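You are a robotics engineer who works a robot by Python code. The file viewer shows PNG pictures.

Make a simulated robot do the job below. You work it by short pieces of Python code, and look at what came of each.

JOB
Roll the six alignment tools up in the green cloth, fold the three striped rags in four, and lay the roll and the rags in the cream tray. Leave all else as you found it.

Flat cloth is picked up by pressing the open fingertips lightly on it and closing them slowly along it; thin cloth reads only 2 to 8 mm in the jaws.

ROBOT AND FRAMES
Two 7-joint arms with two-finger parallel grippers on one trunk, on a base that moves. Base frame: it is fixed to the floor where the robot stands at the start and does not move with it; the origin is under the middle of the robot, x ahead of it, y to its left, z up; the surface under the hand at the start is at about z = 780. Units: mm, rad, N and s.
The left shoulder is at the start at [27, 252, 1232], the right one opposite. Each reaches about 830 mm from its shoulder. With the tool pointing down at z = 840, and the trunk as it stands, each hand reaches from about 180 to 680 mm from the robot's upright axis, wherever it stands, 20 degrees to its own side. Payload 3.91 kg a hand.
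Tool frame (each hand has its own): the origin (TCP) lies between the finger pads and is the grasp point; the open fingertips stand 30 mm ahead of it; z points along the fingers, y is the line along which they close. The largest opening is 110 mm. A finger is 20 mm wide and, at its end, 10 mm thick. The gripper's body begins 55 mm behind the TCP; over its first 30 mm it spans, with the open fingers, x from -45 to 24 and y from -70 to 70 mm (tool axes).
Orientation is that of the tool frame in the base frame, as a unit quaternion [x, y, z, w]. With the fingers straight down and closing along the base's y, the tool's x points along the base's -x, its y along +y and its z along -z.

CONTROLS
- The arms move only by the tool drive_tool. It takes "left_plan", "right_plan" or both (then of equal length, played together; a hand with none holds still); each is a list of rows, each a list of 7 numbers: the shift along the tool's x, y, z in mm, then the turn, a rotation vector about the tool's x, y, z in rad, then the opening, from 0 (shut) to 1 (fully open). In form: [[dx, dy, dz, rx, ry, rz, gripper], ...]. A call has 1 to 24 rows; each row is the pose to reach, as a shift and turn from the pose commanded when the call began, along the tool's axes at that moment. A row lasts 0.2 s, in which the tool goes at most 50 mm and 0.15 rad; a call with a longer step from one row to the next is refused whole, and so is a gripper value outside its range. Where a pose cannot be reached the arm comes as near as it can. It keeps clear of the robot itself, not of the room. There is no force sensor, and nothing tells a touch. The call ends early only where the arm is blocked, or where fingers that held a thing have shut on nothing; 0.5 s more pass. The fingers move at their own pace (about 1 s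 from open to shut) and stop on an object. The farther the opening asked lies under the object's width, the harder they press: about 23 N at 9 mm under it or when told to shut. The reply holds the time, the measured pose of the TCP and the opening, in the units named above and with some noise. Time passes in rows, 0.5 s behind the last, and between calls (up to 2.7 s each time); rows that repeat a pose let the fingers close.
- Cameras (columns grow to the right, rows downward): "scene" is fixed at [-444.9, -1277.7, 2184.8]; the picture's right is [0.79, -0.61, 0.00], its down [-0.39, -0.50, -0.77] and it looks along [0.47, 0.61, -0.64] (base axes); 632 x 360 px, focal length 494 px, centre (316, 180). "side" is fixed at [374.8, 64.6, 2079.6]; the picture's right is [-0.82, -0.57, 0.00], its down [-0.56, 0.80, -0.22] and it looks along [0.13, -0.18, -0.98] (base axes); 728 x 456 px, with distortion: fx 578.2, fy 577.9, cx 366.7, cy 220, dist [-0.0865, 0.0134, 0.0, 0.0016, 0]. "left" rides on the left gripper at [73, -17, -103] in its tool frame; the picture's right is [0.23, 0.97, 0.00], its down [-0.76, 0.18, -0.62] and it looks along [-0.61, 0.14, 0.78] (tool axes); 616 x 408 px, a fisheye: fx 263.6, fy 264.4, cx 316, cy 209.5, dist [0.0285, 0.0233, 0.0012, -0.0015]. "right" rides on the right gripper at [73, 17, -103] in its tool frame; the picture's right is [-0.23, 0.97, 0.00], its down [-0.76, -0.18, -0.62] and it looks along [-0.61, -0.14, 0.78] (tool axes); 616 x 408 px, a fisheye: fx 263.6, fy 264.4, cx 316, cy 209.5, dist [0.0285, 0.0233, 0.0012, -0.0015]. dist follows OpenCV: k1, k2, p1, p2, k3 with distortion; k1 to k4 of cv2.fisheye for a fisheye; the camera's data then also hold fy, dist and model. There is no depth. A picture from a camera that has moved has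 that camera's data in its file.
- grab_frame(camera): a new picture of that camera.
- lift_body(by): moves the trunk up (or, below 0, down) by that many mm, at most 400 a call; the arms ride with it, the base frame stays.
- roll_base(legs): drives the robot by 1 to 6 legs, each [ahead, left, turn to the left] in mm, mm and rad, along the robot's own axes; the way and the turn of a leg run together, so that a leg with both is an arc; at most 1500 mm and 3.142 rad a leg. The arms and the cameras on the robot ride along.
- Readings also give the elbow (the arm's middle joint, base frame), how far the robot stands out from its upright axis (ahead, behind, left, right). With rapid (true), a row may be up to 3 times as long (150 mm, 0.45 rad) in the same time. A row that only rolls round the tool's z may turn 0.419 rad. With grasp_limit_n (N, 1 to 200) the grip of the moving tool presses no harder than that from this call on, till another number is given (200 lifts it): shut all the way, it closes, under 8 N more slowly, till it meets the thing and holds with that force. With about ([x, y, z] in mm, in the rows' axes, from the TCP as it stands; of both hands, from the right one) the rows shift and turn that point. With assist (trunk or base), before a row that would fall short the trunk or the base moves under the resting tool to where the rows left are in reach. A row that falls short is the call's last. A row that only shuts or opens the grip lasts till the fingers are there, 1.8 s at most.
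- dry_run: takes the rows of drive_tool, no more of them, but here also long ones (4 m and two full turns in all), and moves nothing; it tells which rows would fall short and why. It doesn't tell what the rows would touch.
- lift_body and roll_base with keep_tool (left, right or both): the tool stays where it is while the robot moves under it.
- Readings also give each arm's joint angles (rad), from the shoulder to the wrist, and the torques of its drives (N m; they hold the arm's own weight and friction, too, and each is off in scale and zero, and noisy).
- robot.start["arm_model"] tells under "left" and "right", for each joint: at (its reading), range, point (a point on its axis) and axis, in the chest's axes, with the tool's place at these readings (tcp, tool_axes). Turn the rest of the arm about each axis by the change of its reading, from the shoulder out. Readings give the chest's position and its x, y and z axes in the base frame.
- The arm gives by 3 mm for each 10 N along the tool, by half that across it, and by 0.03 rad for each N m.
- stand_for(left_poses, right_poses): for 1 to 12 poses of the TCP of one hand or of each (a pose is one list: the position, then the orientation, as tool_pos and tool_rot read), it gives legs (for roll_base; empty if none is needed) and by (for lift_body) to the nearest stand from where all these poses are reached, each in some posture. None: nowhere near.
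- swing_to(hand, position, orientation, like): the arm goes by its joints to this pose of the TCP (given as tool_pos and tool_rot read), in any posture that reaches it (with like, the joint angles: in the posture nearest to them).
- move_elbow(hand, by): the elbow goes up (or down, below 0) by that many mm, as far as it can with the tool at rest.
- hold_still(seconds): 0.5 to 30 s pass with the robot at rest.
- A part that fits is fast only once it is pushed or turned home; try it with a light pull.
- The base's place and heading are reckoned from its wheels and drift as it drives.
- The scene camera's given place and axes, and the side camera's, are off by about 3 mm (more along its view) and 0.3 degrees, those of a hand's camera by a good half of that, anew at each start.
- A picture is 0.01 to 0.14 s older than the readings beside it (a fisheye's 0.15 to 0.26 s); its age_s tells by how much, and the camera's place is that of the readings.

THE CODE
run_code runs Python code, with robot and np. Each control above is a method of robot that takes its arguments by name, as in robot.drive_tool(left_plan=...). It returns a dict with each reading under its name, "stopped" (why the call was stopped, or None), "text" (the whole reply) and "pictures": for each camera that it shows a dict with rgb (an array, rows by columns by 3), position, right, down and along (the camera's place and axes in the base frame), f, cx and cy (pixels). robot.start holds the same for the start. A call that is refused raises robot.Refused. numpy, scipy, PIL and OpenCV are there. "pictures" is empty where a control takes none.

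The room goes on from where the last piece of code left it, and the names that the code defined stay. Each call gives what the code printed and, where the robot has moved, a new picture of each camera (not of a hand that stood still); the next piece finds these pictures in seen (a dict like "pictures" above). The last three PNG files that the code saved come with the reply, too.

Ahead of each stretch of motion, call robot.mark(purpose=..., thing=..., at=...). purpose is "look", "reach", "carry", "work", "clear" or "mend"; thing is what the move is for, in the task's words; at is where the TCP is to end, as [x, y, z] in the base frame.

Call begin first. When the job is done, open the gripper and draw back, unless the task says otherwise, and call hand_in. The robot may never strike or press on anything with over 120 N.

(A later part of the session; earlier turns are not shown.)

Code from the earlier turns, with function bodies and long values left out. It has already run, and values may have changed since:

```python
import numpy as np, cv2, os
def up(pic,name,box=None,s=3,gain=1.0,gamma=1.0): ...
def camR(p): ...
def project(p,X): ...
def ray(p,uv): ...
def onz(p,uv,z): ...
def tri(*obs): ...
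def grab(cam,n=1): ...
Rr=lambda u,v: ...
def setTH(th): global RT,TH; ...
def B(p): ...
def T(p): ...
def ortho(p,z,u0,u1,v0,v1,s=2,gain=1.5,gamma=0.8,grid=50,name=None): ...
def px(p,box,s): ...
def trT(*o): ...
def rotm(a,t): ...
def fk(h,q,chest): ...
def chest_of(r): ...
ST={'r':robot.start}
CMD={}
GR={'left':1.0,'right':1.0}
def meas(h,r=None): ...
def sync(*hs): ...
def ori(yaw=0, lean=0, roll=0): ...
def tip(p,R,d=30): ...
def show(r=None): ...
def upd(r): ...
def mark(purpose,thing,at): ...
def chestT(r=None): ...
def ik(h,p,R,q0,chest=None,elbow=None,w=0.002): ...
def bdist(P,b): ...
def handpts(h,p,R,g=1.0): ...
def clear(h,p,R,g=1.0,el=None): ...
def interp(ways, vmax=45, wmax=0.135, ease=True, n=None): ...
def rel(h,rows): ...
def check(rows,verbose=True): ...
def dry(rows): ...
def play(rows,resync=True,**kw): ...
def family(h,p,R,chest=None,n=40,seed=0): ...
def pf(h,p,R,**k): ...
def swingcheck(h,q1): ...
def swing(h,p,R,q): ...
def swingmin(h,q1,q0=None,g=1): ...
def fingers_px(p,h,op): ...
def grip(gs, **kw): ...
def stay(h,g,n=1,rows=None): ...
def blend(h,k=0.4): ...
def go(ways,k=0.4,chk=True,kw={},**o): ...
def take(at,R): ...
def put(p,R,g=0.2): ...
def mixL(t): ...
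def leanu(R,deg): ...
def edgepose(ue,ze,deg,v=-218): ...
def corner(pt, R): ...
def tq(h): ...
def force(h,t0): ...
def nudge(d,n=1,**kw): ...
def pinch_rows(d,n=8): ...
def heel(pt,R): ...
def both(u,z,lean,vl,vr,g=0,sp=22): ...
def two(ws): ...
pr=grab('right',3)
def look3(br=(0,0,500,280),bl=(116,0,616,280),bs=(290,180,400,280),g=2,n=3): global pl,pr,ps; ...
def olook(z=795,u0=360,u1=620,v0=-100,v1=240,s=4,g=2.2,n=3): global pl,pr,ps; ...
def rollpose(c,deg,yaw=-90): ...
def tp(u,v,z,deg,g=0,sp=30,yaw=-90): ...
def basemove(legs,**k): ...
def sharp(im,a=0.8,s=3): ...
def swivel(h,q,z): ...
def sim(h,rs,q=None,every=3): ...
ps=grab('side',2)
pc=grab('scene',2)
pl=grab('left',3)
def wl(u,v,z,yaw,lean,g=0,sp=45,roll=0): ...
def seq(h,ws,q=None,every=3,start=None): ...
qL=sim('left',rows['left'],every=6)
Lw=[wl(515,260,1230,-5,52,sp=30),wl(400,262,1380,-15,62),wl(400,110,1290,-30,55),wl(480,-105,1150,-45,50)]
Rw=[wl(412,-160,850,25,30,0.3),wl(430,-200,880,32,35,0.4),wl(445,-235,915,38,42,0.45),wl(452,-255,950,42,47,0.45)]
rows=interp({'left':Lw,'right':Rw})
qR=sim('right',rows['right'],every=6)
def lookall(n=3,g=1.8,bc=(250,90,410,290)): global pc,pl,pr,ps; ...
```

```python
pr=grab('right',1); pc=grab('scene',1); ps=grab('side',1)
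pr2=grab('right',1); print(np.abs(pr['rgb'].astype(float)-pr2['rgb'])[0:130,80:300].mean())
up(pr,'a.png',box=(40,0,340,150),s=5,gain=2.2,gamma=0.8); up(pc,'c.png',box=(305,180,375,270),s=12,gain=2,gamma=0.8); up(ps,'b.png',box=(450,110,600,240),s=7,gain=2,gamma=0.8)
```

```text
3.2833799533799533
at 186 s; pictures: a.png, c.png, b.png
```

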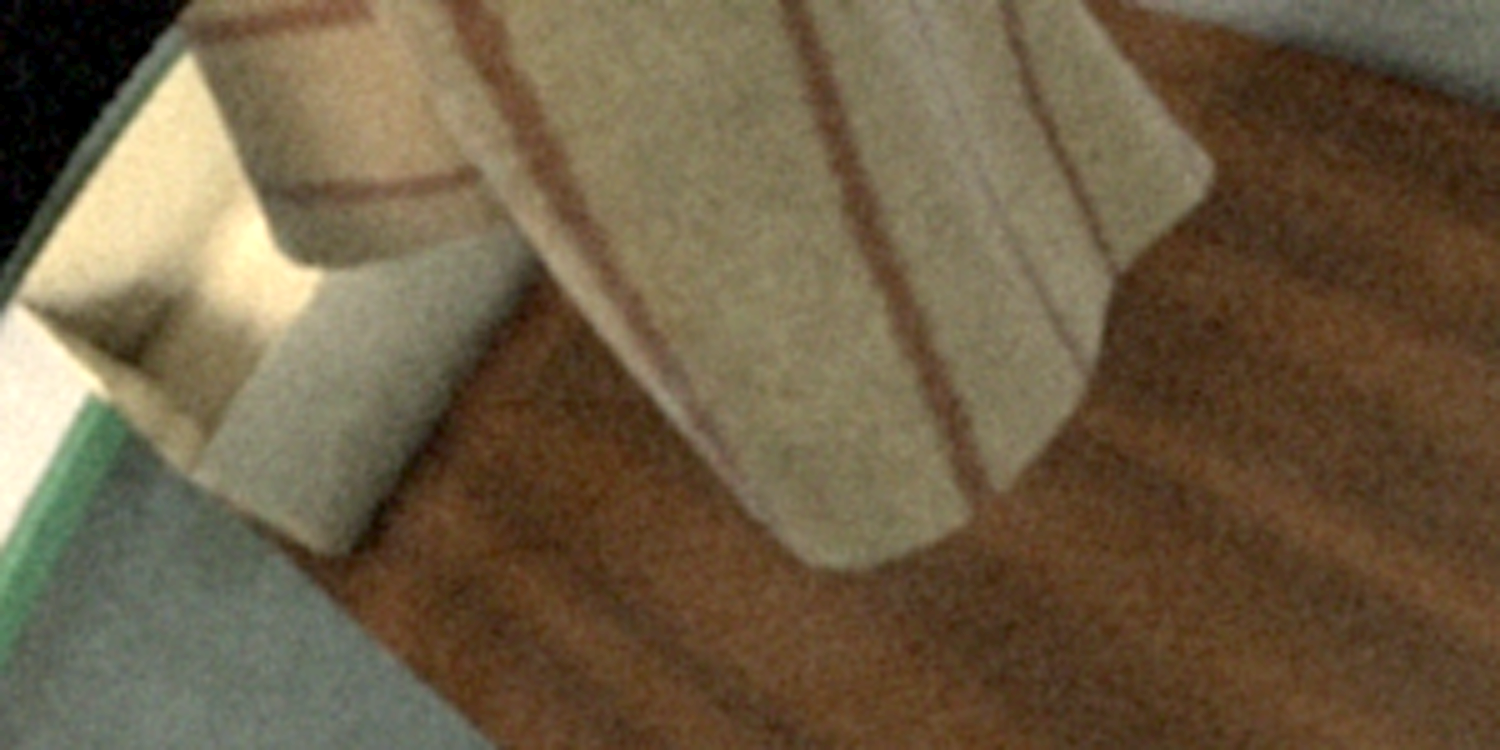

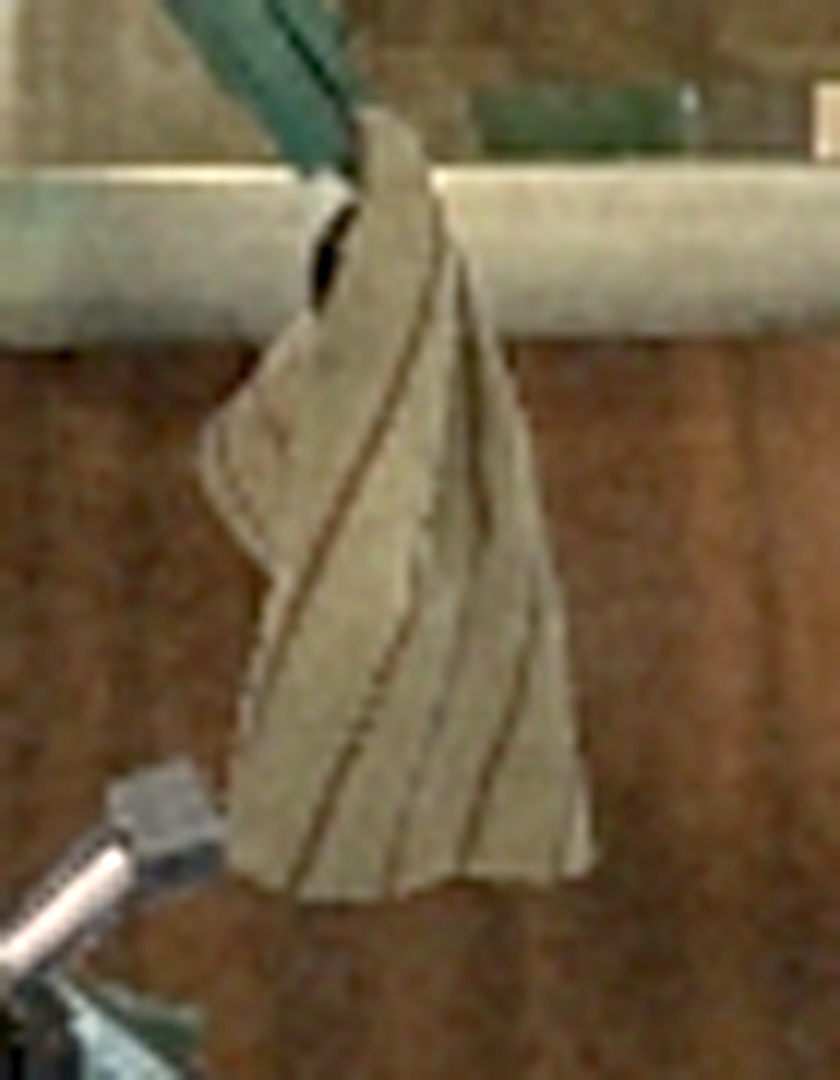

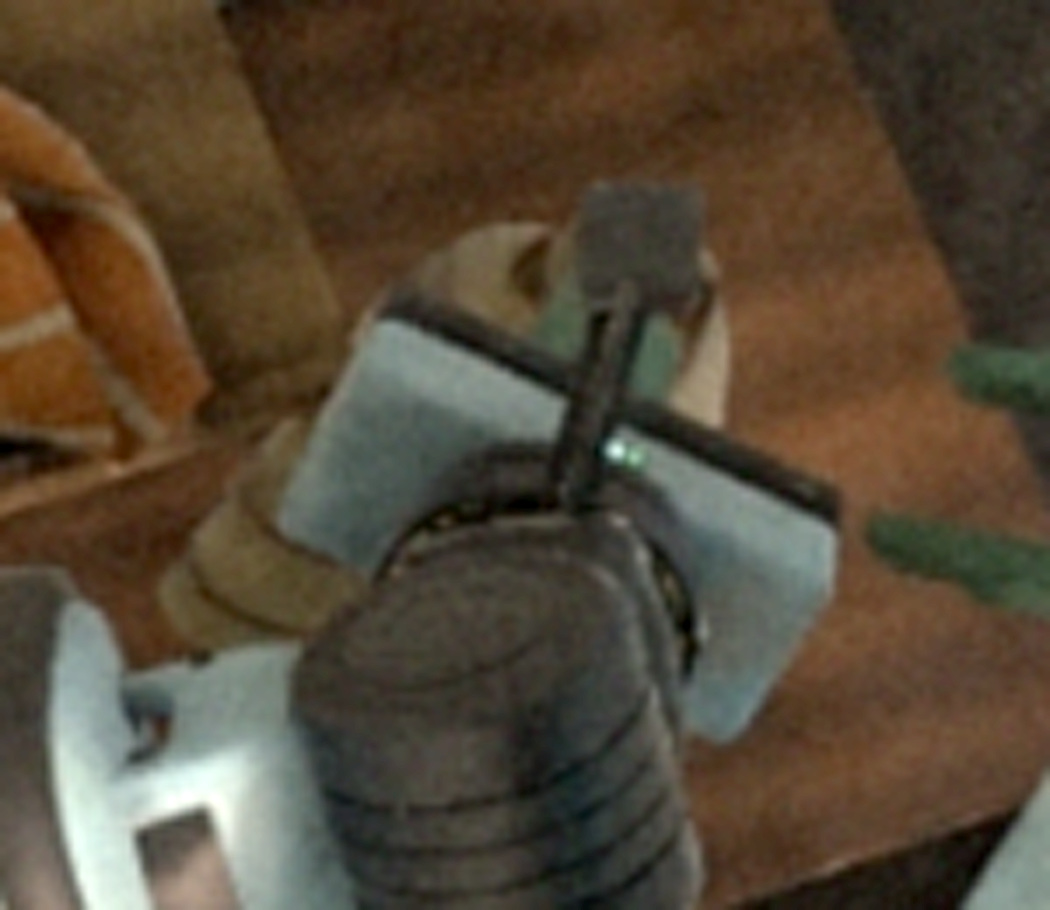

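```python
pr=grab('right',3); pc=grab('scene',4); ps=grab('side',4); pl=grab('left',2)
up(pr,'a.png',box=(40,0,340,150),s=5,gain=2.2,gamma=0.8); up(pc,'c.png',box=(305,180,375,270),s=12,gain=2,gamma=0.8); up(ps,'b.png',box=(450,150,540,230),s=12,gain=2.4,gamma=0.8)
Rr=px(pr,(40,0,340,150),5); C=px(pc,(305,180,375,270),12); S=px(ps,(450,110,600,240),7)
print('D',trT(Rr(285,255),C(205,460)),trT(Rr(285,255),S(175,615)),trT(C(205,460),S(175,615)))
print('C',trT(Rr(1212,172),C(595,868)))
print('curl',trT(Rr(830,570),C(240,875)))
print('s4',trT(Rr(980,500),C(295,890)))
```

```text
D (array([445.1, -50. , 992.6]), [[0.1, -0.1], [-0.0, -0.0]]) (array([461.1, -17.9, 982.4]), [[6.6, -13.7], [2.3, 6.8]]) (array([461.7, -22.8, 970.8]), [[4.4, -0.9], [3.4, 7.3]])
C (array([ 555.2, -139.9,  911.6]), [[-2.3, -2.1], [-0.0, 0.9]])
curl (array([ 453.3, -128. ,  906.3]), [[3.1, 1.1], [-0.2, -0.9]])
s4 (array([ 467.3, -174.6,  944.9]), [[-1.2, -1.4], [-0.1, 0.4]])
at 186 s; pictures: a.png, c.png, b.png
```

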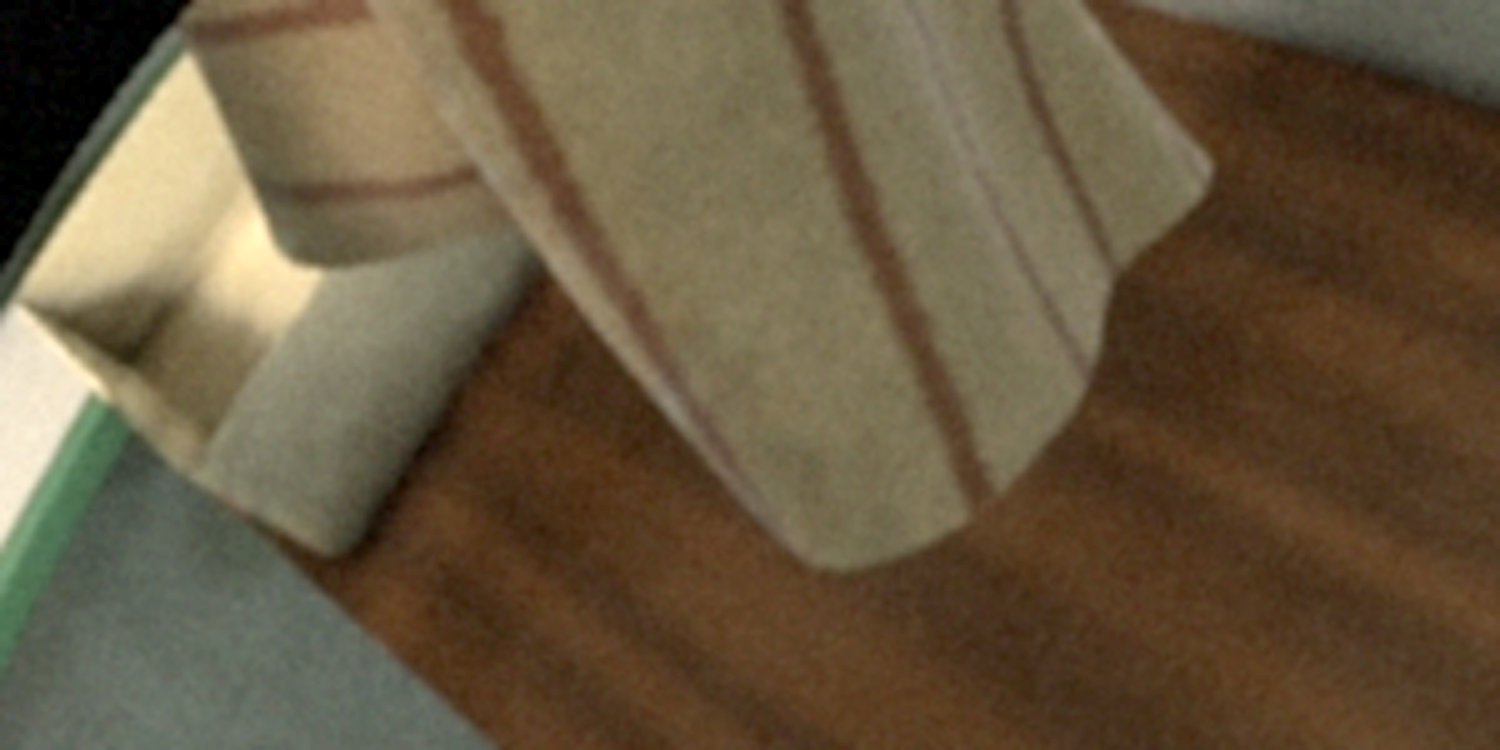

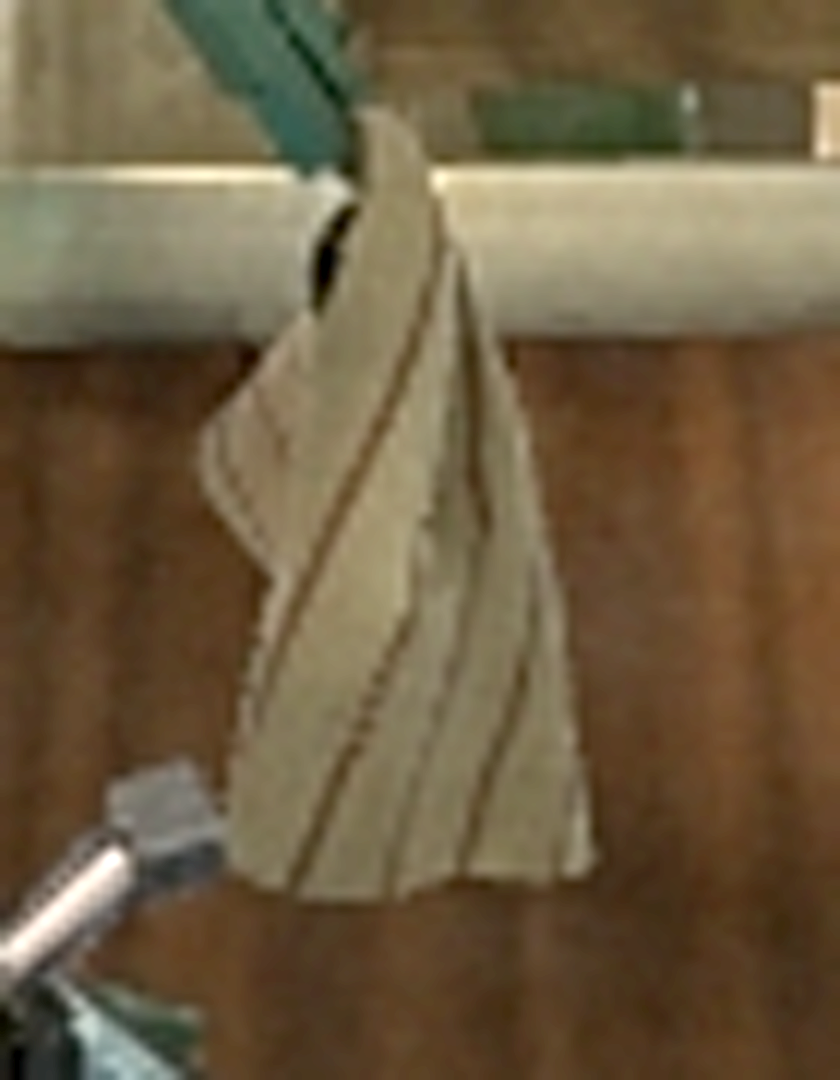

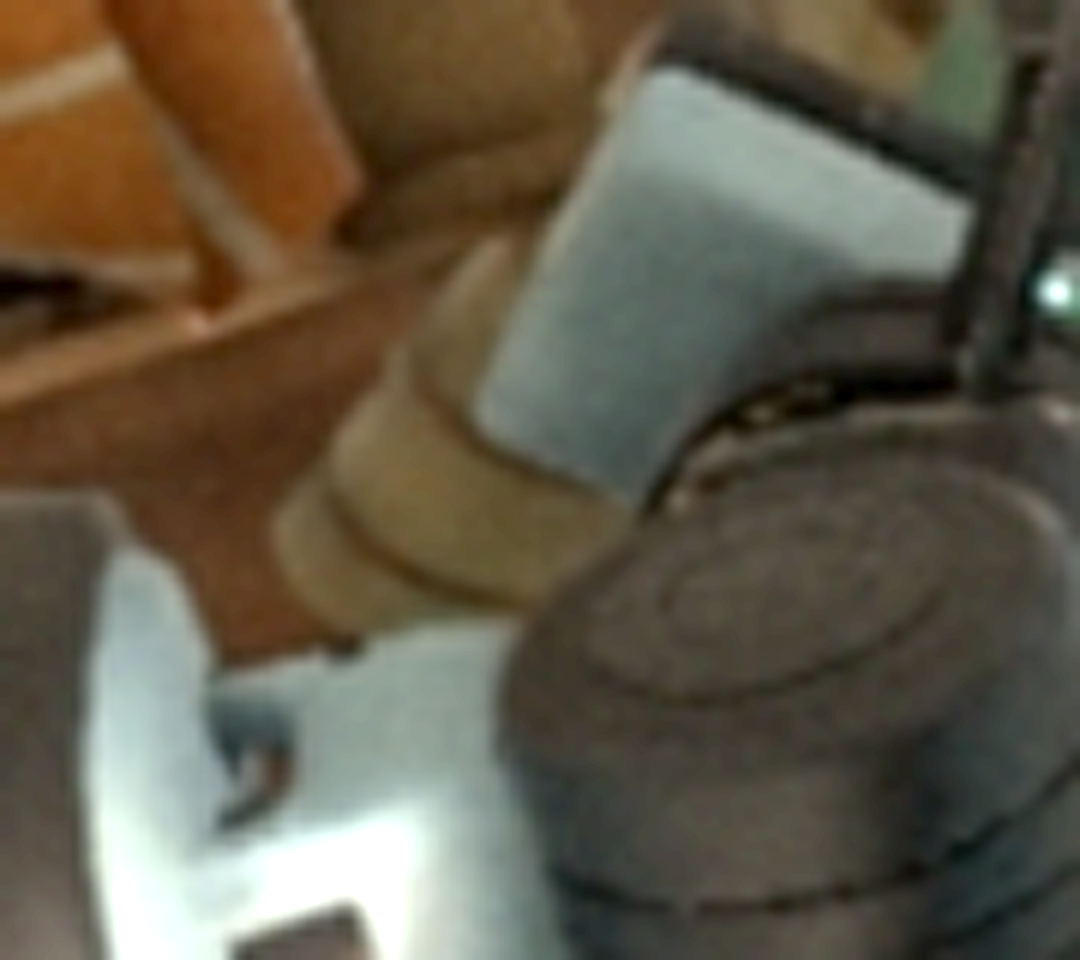

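```python
def rz(R,deg): return R@rotm([0,0,1],np.radians(deg))
RL=rz(ori(-38,42),-90)
Lw=[(tip([485,-115,1150],RL),RL,0,30)]
Rw=[wl(440,-235,985,48,58,0.45)]
rows=interp({'left':Lw,'right':Rw}); sim('left',rows['left'],every=6); sim('right',rows['right'],every=6); dry(rows)
c=check(rows); assert min(c['left']['shelf'],c['left']['lip'])>10
mark('work','turn beige striped rag to present its side corner',Lw[-1][0])
play(rows,resync=False)
```

```text
0 [ 464.  -89. 1169.] [ 1.94  0.35 -1.12  2.06 -2.08  1.42  0.92] [ 379.  295. 1168.] 0.0
   6 [ 466.  -96. 1171.] [ 1.88  0.24 -1.03  2.01 -2.15  1.61  1.65] [ 386.  260. 1148.] 0.0
   12 [ 469. -102. 1172.] [ 1.8   0.12 -0.92  1.93 -2.19  1.78  2.33] [ 387.  221. 1126.] 0.0
   13 [ 469. -103. 1172.] [ 1.8   0.11 -0.91  1.93 -2.19  1.79  2.38] [ 387.  219. 1124.] 0.0
  min {'shelf': 34, 'lip': 32}
   0 [ 435. -269.  972.] [ 2.22  1.3  -2.09  2.39 -2.22  0.58  0.65] [ 167. -612. 1180.] 0.0
   6 [ 429. -262.  986.] [ 2.22  1.34 -2.09  2.41 -2.24  0.49  0.62] [ 155. -616. 1177.] 0.0
   12 [ 423. -255. 1000.] [ 2.22  1.38 -2.08  2.43 -2.26  0.4   0.59] [ 144. -620. 1174.] 0.0
   13 [ 423. -254. 1001.] [ 2.22  1.38 -2.08  2.43 -2.26  0.4   0.59] [ 143. -620. 1174.] 0.0
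  min {}
every row is in reach
left 14 rows ikerr 0.0 {'shelf': 34, 'lip': 32} q [ 1.8   0.11 -0.91  1.93 -2.19  1.79  2.38] el [ 387.  219. 1124.]
right 14 rows ikerr 0.0 {} q [ 2.22  1.38 -2.08  2.43 -2.26  0.4   0.59] el [ 143. -620. 1174.]
left at [ 469.2 -102.4 1172.1] err [ 0.1  0.2 -0.2] ang 0.003 open 2.4 el [ 389.  228. 1137.]
right at [ 423.2 -253.8 1001.1] err [0.2 0.1 0.2] ang 0.005 open 47.7 el [ 144. -620. 1171.]
at 190 s; pictures: scene, right, left, side
```

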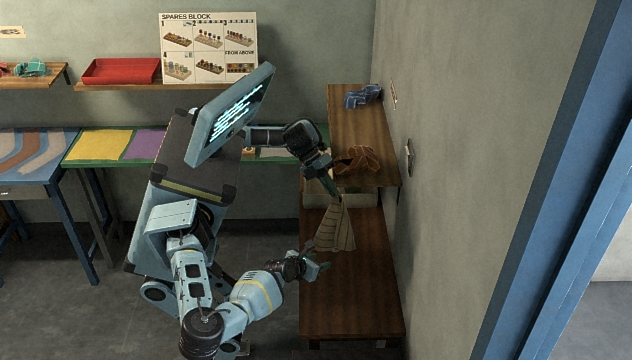

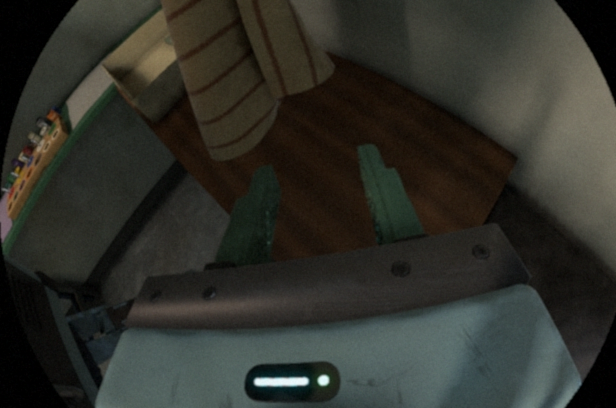

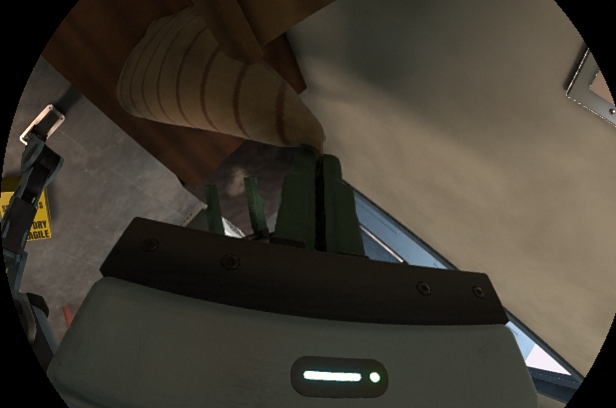

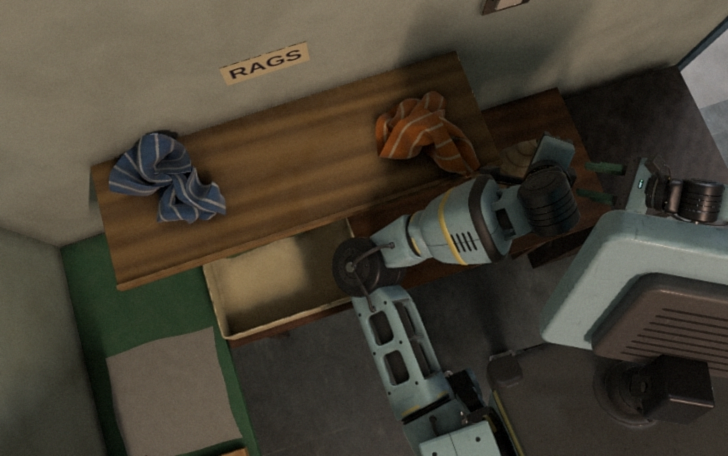

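```python
def lookh(br=(40,0,440,220),bc=(300,175,380,275),bs=(440,110,600,240),n=2):
    global pr,pl,pc,ps,Rr,C,S
    pr=grab('right',n); pc=grab('scene',n+1); ps=grab('side',n+1); pl=grab('left',1)
    sr=1500/(br[2]-br[0]); sc=1100//(bc[3]-bc[1]); ss=1200//(bs[2]-bs[0])
    up(pr,'a.png',box=br,s=sr,gain=2.2,gamma=0.8); up(ps,'b.png',box=bs,s=ss,gain=2.2,gamma=0.8); up(pc,'c.png',box=bc,s=sc,gain=2,gamma=0.8)
    Rr=px(pr,br,sr); C=px(pc,bc,sc); S=px(ps,bs,ss)
lookh()
```

```text
at 193 s; pictures: a.png, b.png, c.png
```

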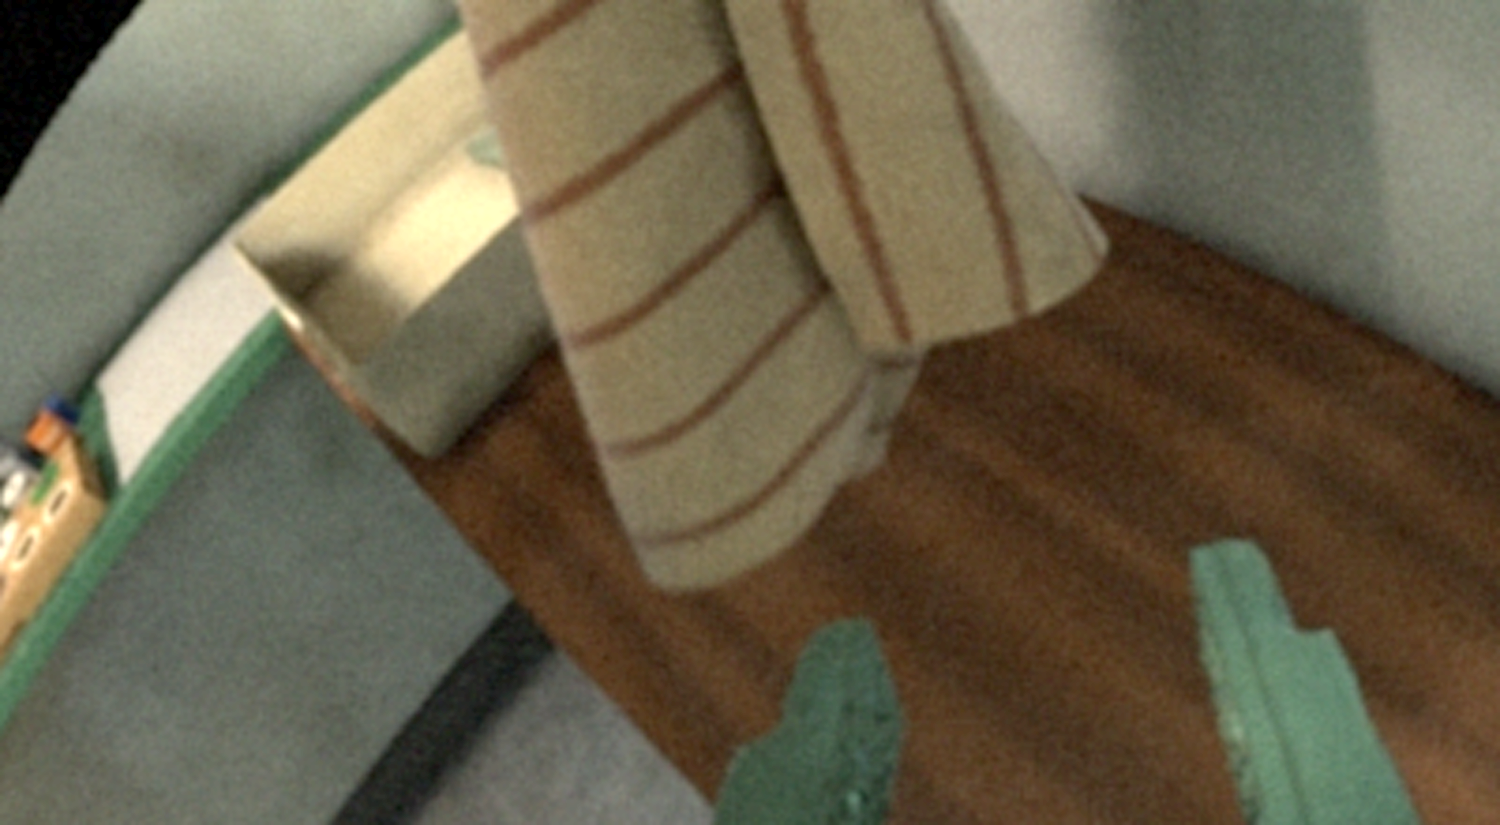

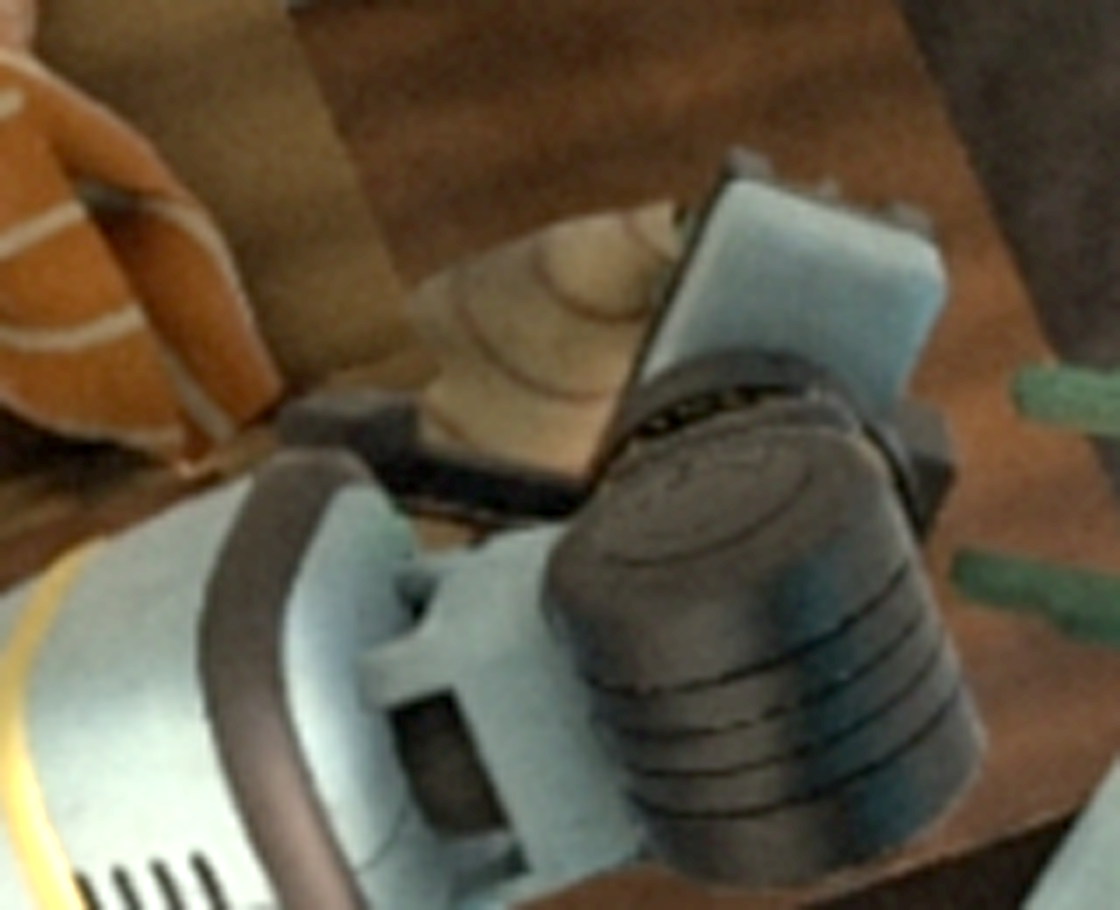

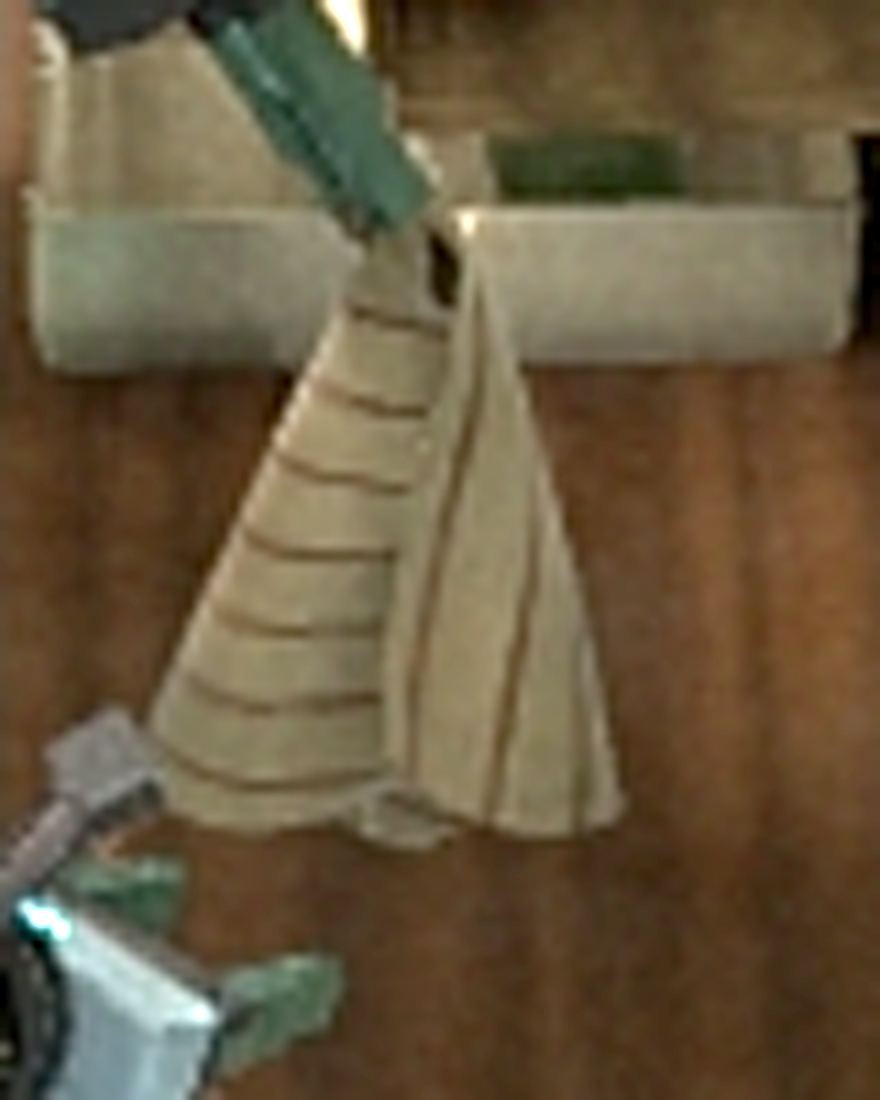

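```python
def wR(u,v,z,R,g=0,sp=45): return (tip([u,v,z],R),R,g,sp)
R1=rz(ori(-45,35),-90); R2=rz(ori(-40,32),-90)
Lw=[wR(470,-125,1140,RL,0,25),wR(405,-168,1080,R1,0,30),wR(490,-82,965,R1,0,35),wR(572,0,850,R2,0,35),wR(636,64,802,R2,0,25)]
Rw=[wl(470,-290,975,48,50,0.4),wl(520,-330,955,48,42,0.35),wl(550,-325,935,46,38,0.35),wl(570,-300,915,45,34,0.35),wl(580,-280,900,45,30,0.35)]
rows=interp({'left':Lw,'right':Rw}); sim('left',rows['left'],every=3); sim('right',rows['right'],every=4); dry(rows)
print('B',trT(Rr(868,355),C(388,765)),'C',trT(Rr(868,475),C(410,845)))
```

```text
0 [ 465. -105. 1170.] [ 1.85  0.14 -0.96  1.94 -2.15  1.75  2.43] [ 389.  226. 1136.] 0.0
   3 [ 410. -143. 1131.] [ 1.81  0.03 -1.04  1.99 -2.14  1.79  2.51] [ 388.  190. 1121.] 0.0
   6 [ 409. -140. 1069.] [ 1.7   0.09 -1.14  2.03 -2.2   1.71  2.47] [ 381.  208. 1083.] 0.0
   9 [472. -76. 997.] [ 1.56  0.33 -1.16  2.01 -2.25  1.5   2.26] [ 357.  287. 1044.] 0.0
   12 [524. -25. 922.] [ 1.46  0.45 -1.19  1.87 -2.29  1.31  2.11] [ 332.  325. 1018.] 0.0
   15 [572.  23. 864.] [ 1.41  0.5  -1.2   1.67 -2.27  1.15  1.95] [ 319.  340. 1007.] 0.0
   18 [617.  67. 831.] [ 1.4   0.51 -1.19  1.45 -2.17  1.02  1.74] [ 316.  344. 1006.] 0.0
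   19 [624.  74. 827.] [ 1.4   0.51 -1.18  1.42 -2.15  1.    1.71] [ 317.  344. 1007.] 0.0
  min {'shelf': -3, 'trayR': 46, 'lip': -3, 'tips': 17}
   0 [ 434. -274.  999.] [ 2.26  1.4  -2.09  2.38 -1.99  0.43  0.33] [ 137. -622. 1174.] 0.0
   4 [ 503. -344.  979.] [ 2.28  1.29 -2.06  2.02 -1.43  0.62 -0.23] [ 170. -611. 1186.] 0.0
   8 [ 531. -341.  963.] [ 2.26  1.18 -2.07  1.92 -1.44  0.63 -0.18] [ 203. -596. 1192.] 0.0
   12 [ 550. -325.  948.] [ 2.24  1.07 -2.09  1.85 -1.48  0.63 -0.09] [ 234. -578. 1196.] 0.0
   16 [ 564. -303.  934.] [ 2.22  0.96 -2.1   1.79 -1.5   0.65 -0.01] [ 265. -556. 1200.] 0.0
   19 [ 569. -291.  926.] [ 2.21  0.9  -2.1   1.75 -1.5   0.67  0.02] [ 281. -542. 1201.] 0.0
  min {}
every row is in reach
B (array([ 489.4, -119.8,  934.2]), [[-0.1, -0.1], [0.0, 0.0]]) C (array([503.2, -39. , 805.8]), [[-0.7, -1.1], [-0.1, 0.5]])
at 193 s; pictures: scene, side
```

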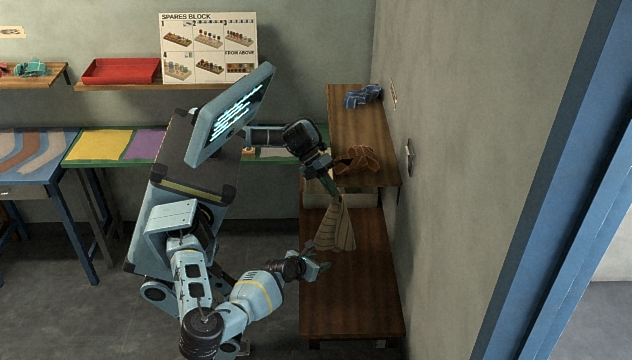

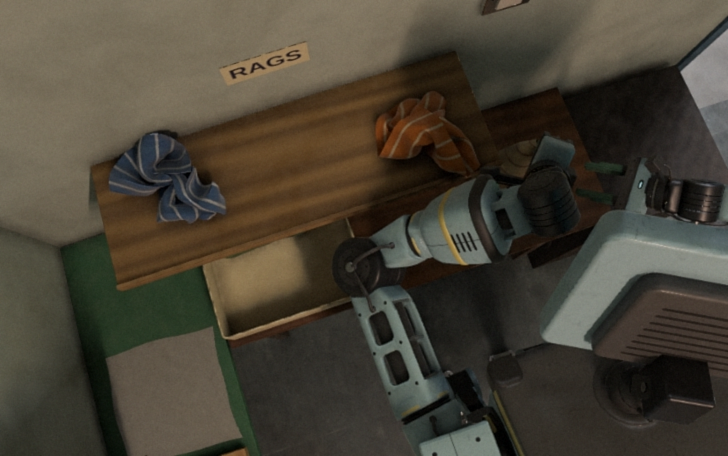

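```python
for ln,yw,z3 in [(42,-40,950),(48,-35,950),(42,-40,935),(45,-30,945)]:
    R1=rz(ori(yw,ln),-90); R2=rz(ori(-38,36),-90)
    Lw=[wR(470,-125,1140,RL,0,25),wR(405,-168,1075,R1,0,30),wR(488,-85,z3,R1,0,35),wR(572,0,845,R2,0,35),wR(636,64,802,R2,0,25)]
    rows=interp({'left':Lw,'right':Rw}); print(ln,yw,z3); check({'left':rows['left']})
```

```text
42 -40 950
left 20 rows ikerr 0.0 {'shelf': 26, 'wall': 57, 'table': 50, 'trayR': 39, 'lip': 26, 'tips': 16} q [ 1.43  0.56 -1.28  1.47 -2.18  0.89  1.83] el [ 314.  358. 1015.]
48 -35 950
left 20 rows ikerr 0.0 {'shelf': 31, 'wall': 57, 'table': 50, 'trayR': 39, 'lip': 31, 'tips': 16} q [ 1.49  0.57 -1.38  1.47 -2.15  0.84  1.87] el [ 320.  361. 1030.]
42 -40 935
left 20 rows ikerr 0.0 {'shelf': 29, 'wall': 57, 'table': 50, 'trayR': 39, 'lip': 29, 'tips': 16} q [ 1.44  0.56 -1.29  1.47 -2.18  0.88  1.83] el [ 315.  358. 1018.]
45 -30 945
left 20 rows ikerr 0.0 {'shelf': 31, 'wall': 57, 'table': 50, 'trayR': 39, 'lip': 31, 'tips': 16} q [ 1.5   0.57 -1.39  1.47 -2.14  0.83  1.88] el [ 321.  361. 1032.]
at 193 s; pictures: none, as the robot has not moved
```

```python
R1=rz(ori(-40,42),-90); R2=rz(ori(-38,36),-90)
Lw=[wR(470,-125,1140,RL,0,25),wR(405,-168,1075,R1,0,30),wR(488,-85,948,R1,0,35),wR(572,0,845,R2,0,35),wR(636,64,802,R2,0,25)]
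mark('carry','lay beige striped rag out on the table',Lw[-1][0])
go({'left':Lw,'right':Rw})
def looks(z=785,u0=340,u1=720,v0=-300,v1=220,s=2.8,g=2.2,n=2,cams=('right','left','side')):
    global pr,pl,ps,pc
    pr=grab('right',n); pl=grab('left',n); ps=grab('side',n); pc=grab('scene',n)
    P={'right':pr,'left':pl,'side':ps,'scene':pc}
    for c,nm in zip(cams,('a.png','b.png','c.png')): ortho(P[c],z,u0,u1,v0,v1,s=s,gain=g,name=nm)
```

```text
left 20 rows ikerr 0.0 {'shelf': 27, 'wall': 57, 'table': 50, 'trayR': 39, 'lip': 27, 'tips': 16} q [ 1.43  0.56 -1.28  1.47 -2.18  0.88  1.83] el [ 315.  358. 1016.]
right 20 rows ikerr 0.0 {} q [ 2.21  0.9  -2.1   1.75 -1.5   0.67  0.02] el [ 281. -542. 1201.]
left at [621.9  75.1 826.8] err [-0.2  0.2  0.5] ang 0.003 open 2.4 el [ 313.  358. 1014.]
right at [ 569.6 -290.8  926.1] err [ 0.2 -0.2  0.1] ang 0.005 open 38.7 el [ 283. -539. 1211.]
at 198 s; pictures: scene, right, left, side
```

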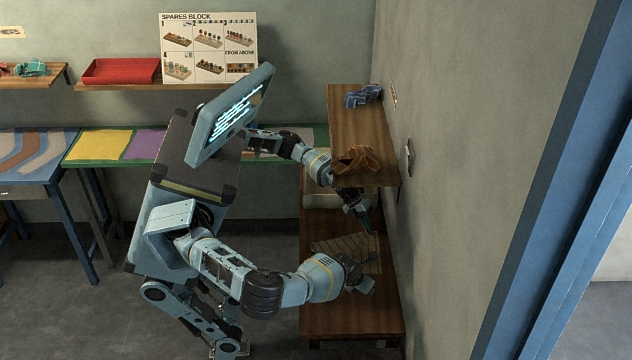

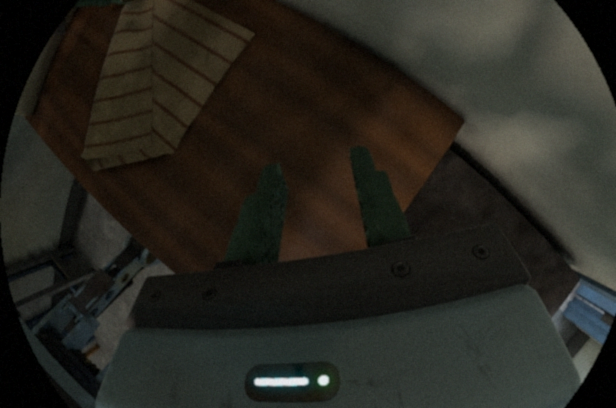

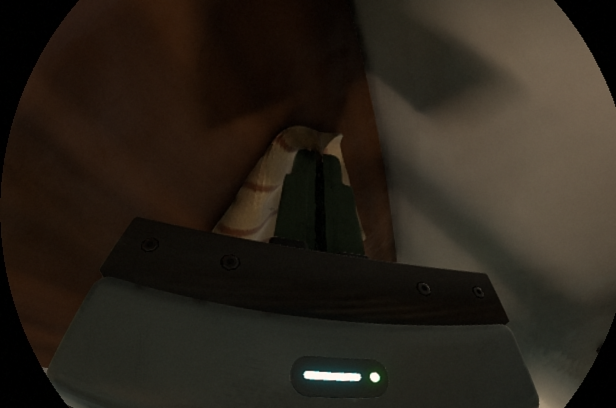

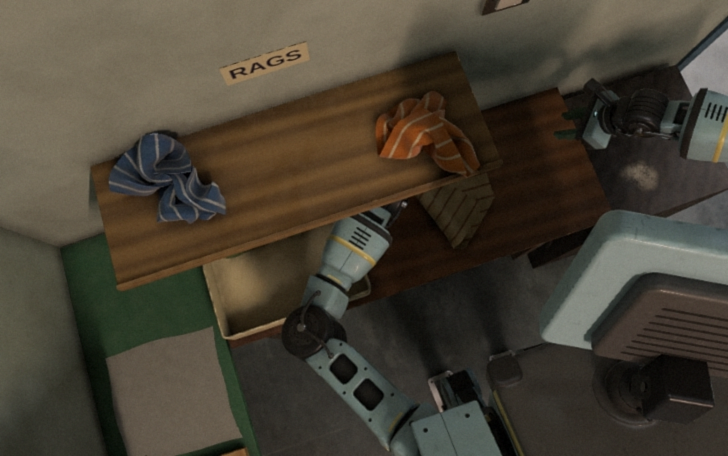

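```python
looks(cams=('right','left','scene'))
```

```text
at 198 s; pictures: a.png, b.png, c.png
```

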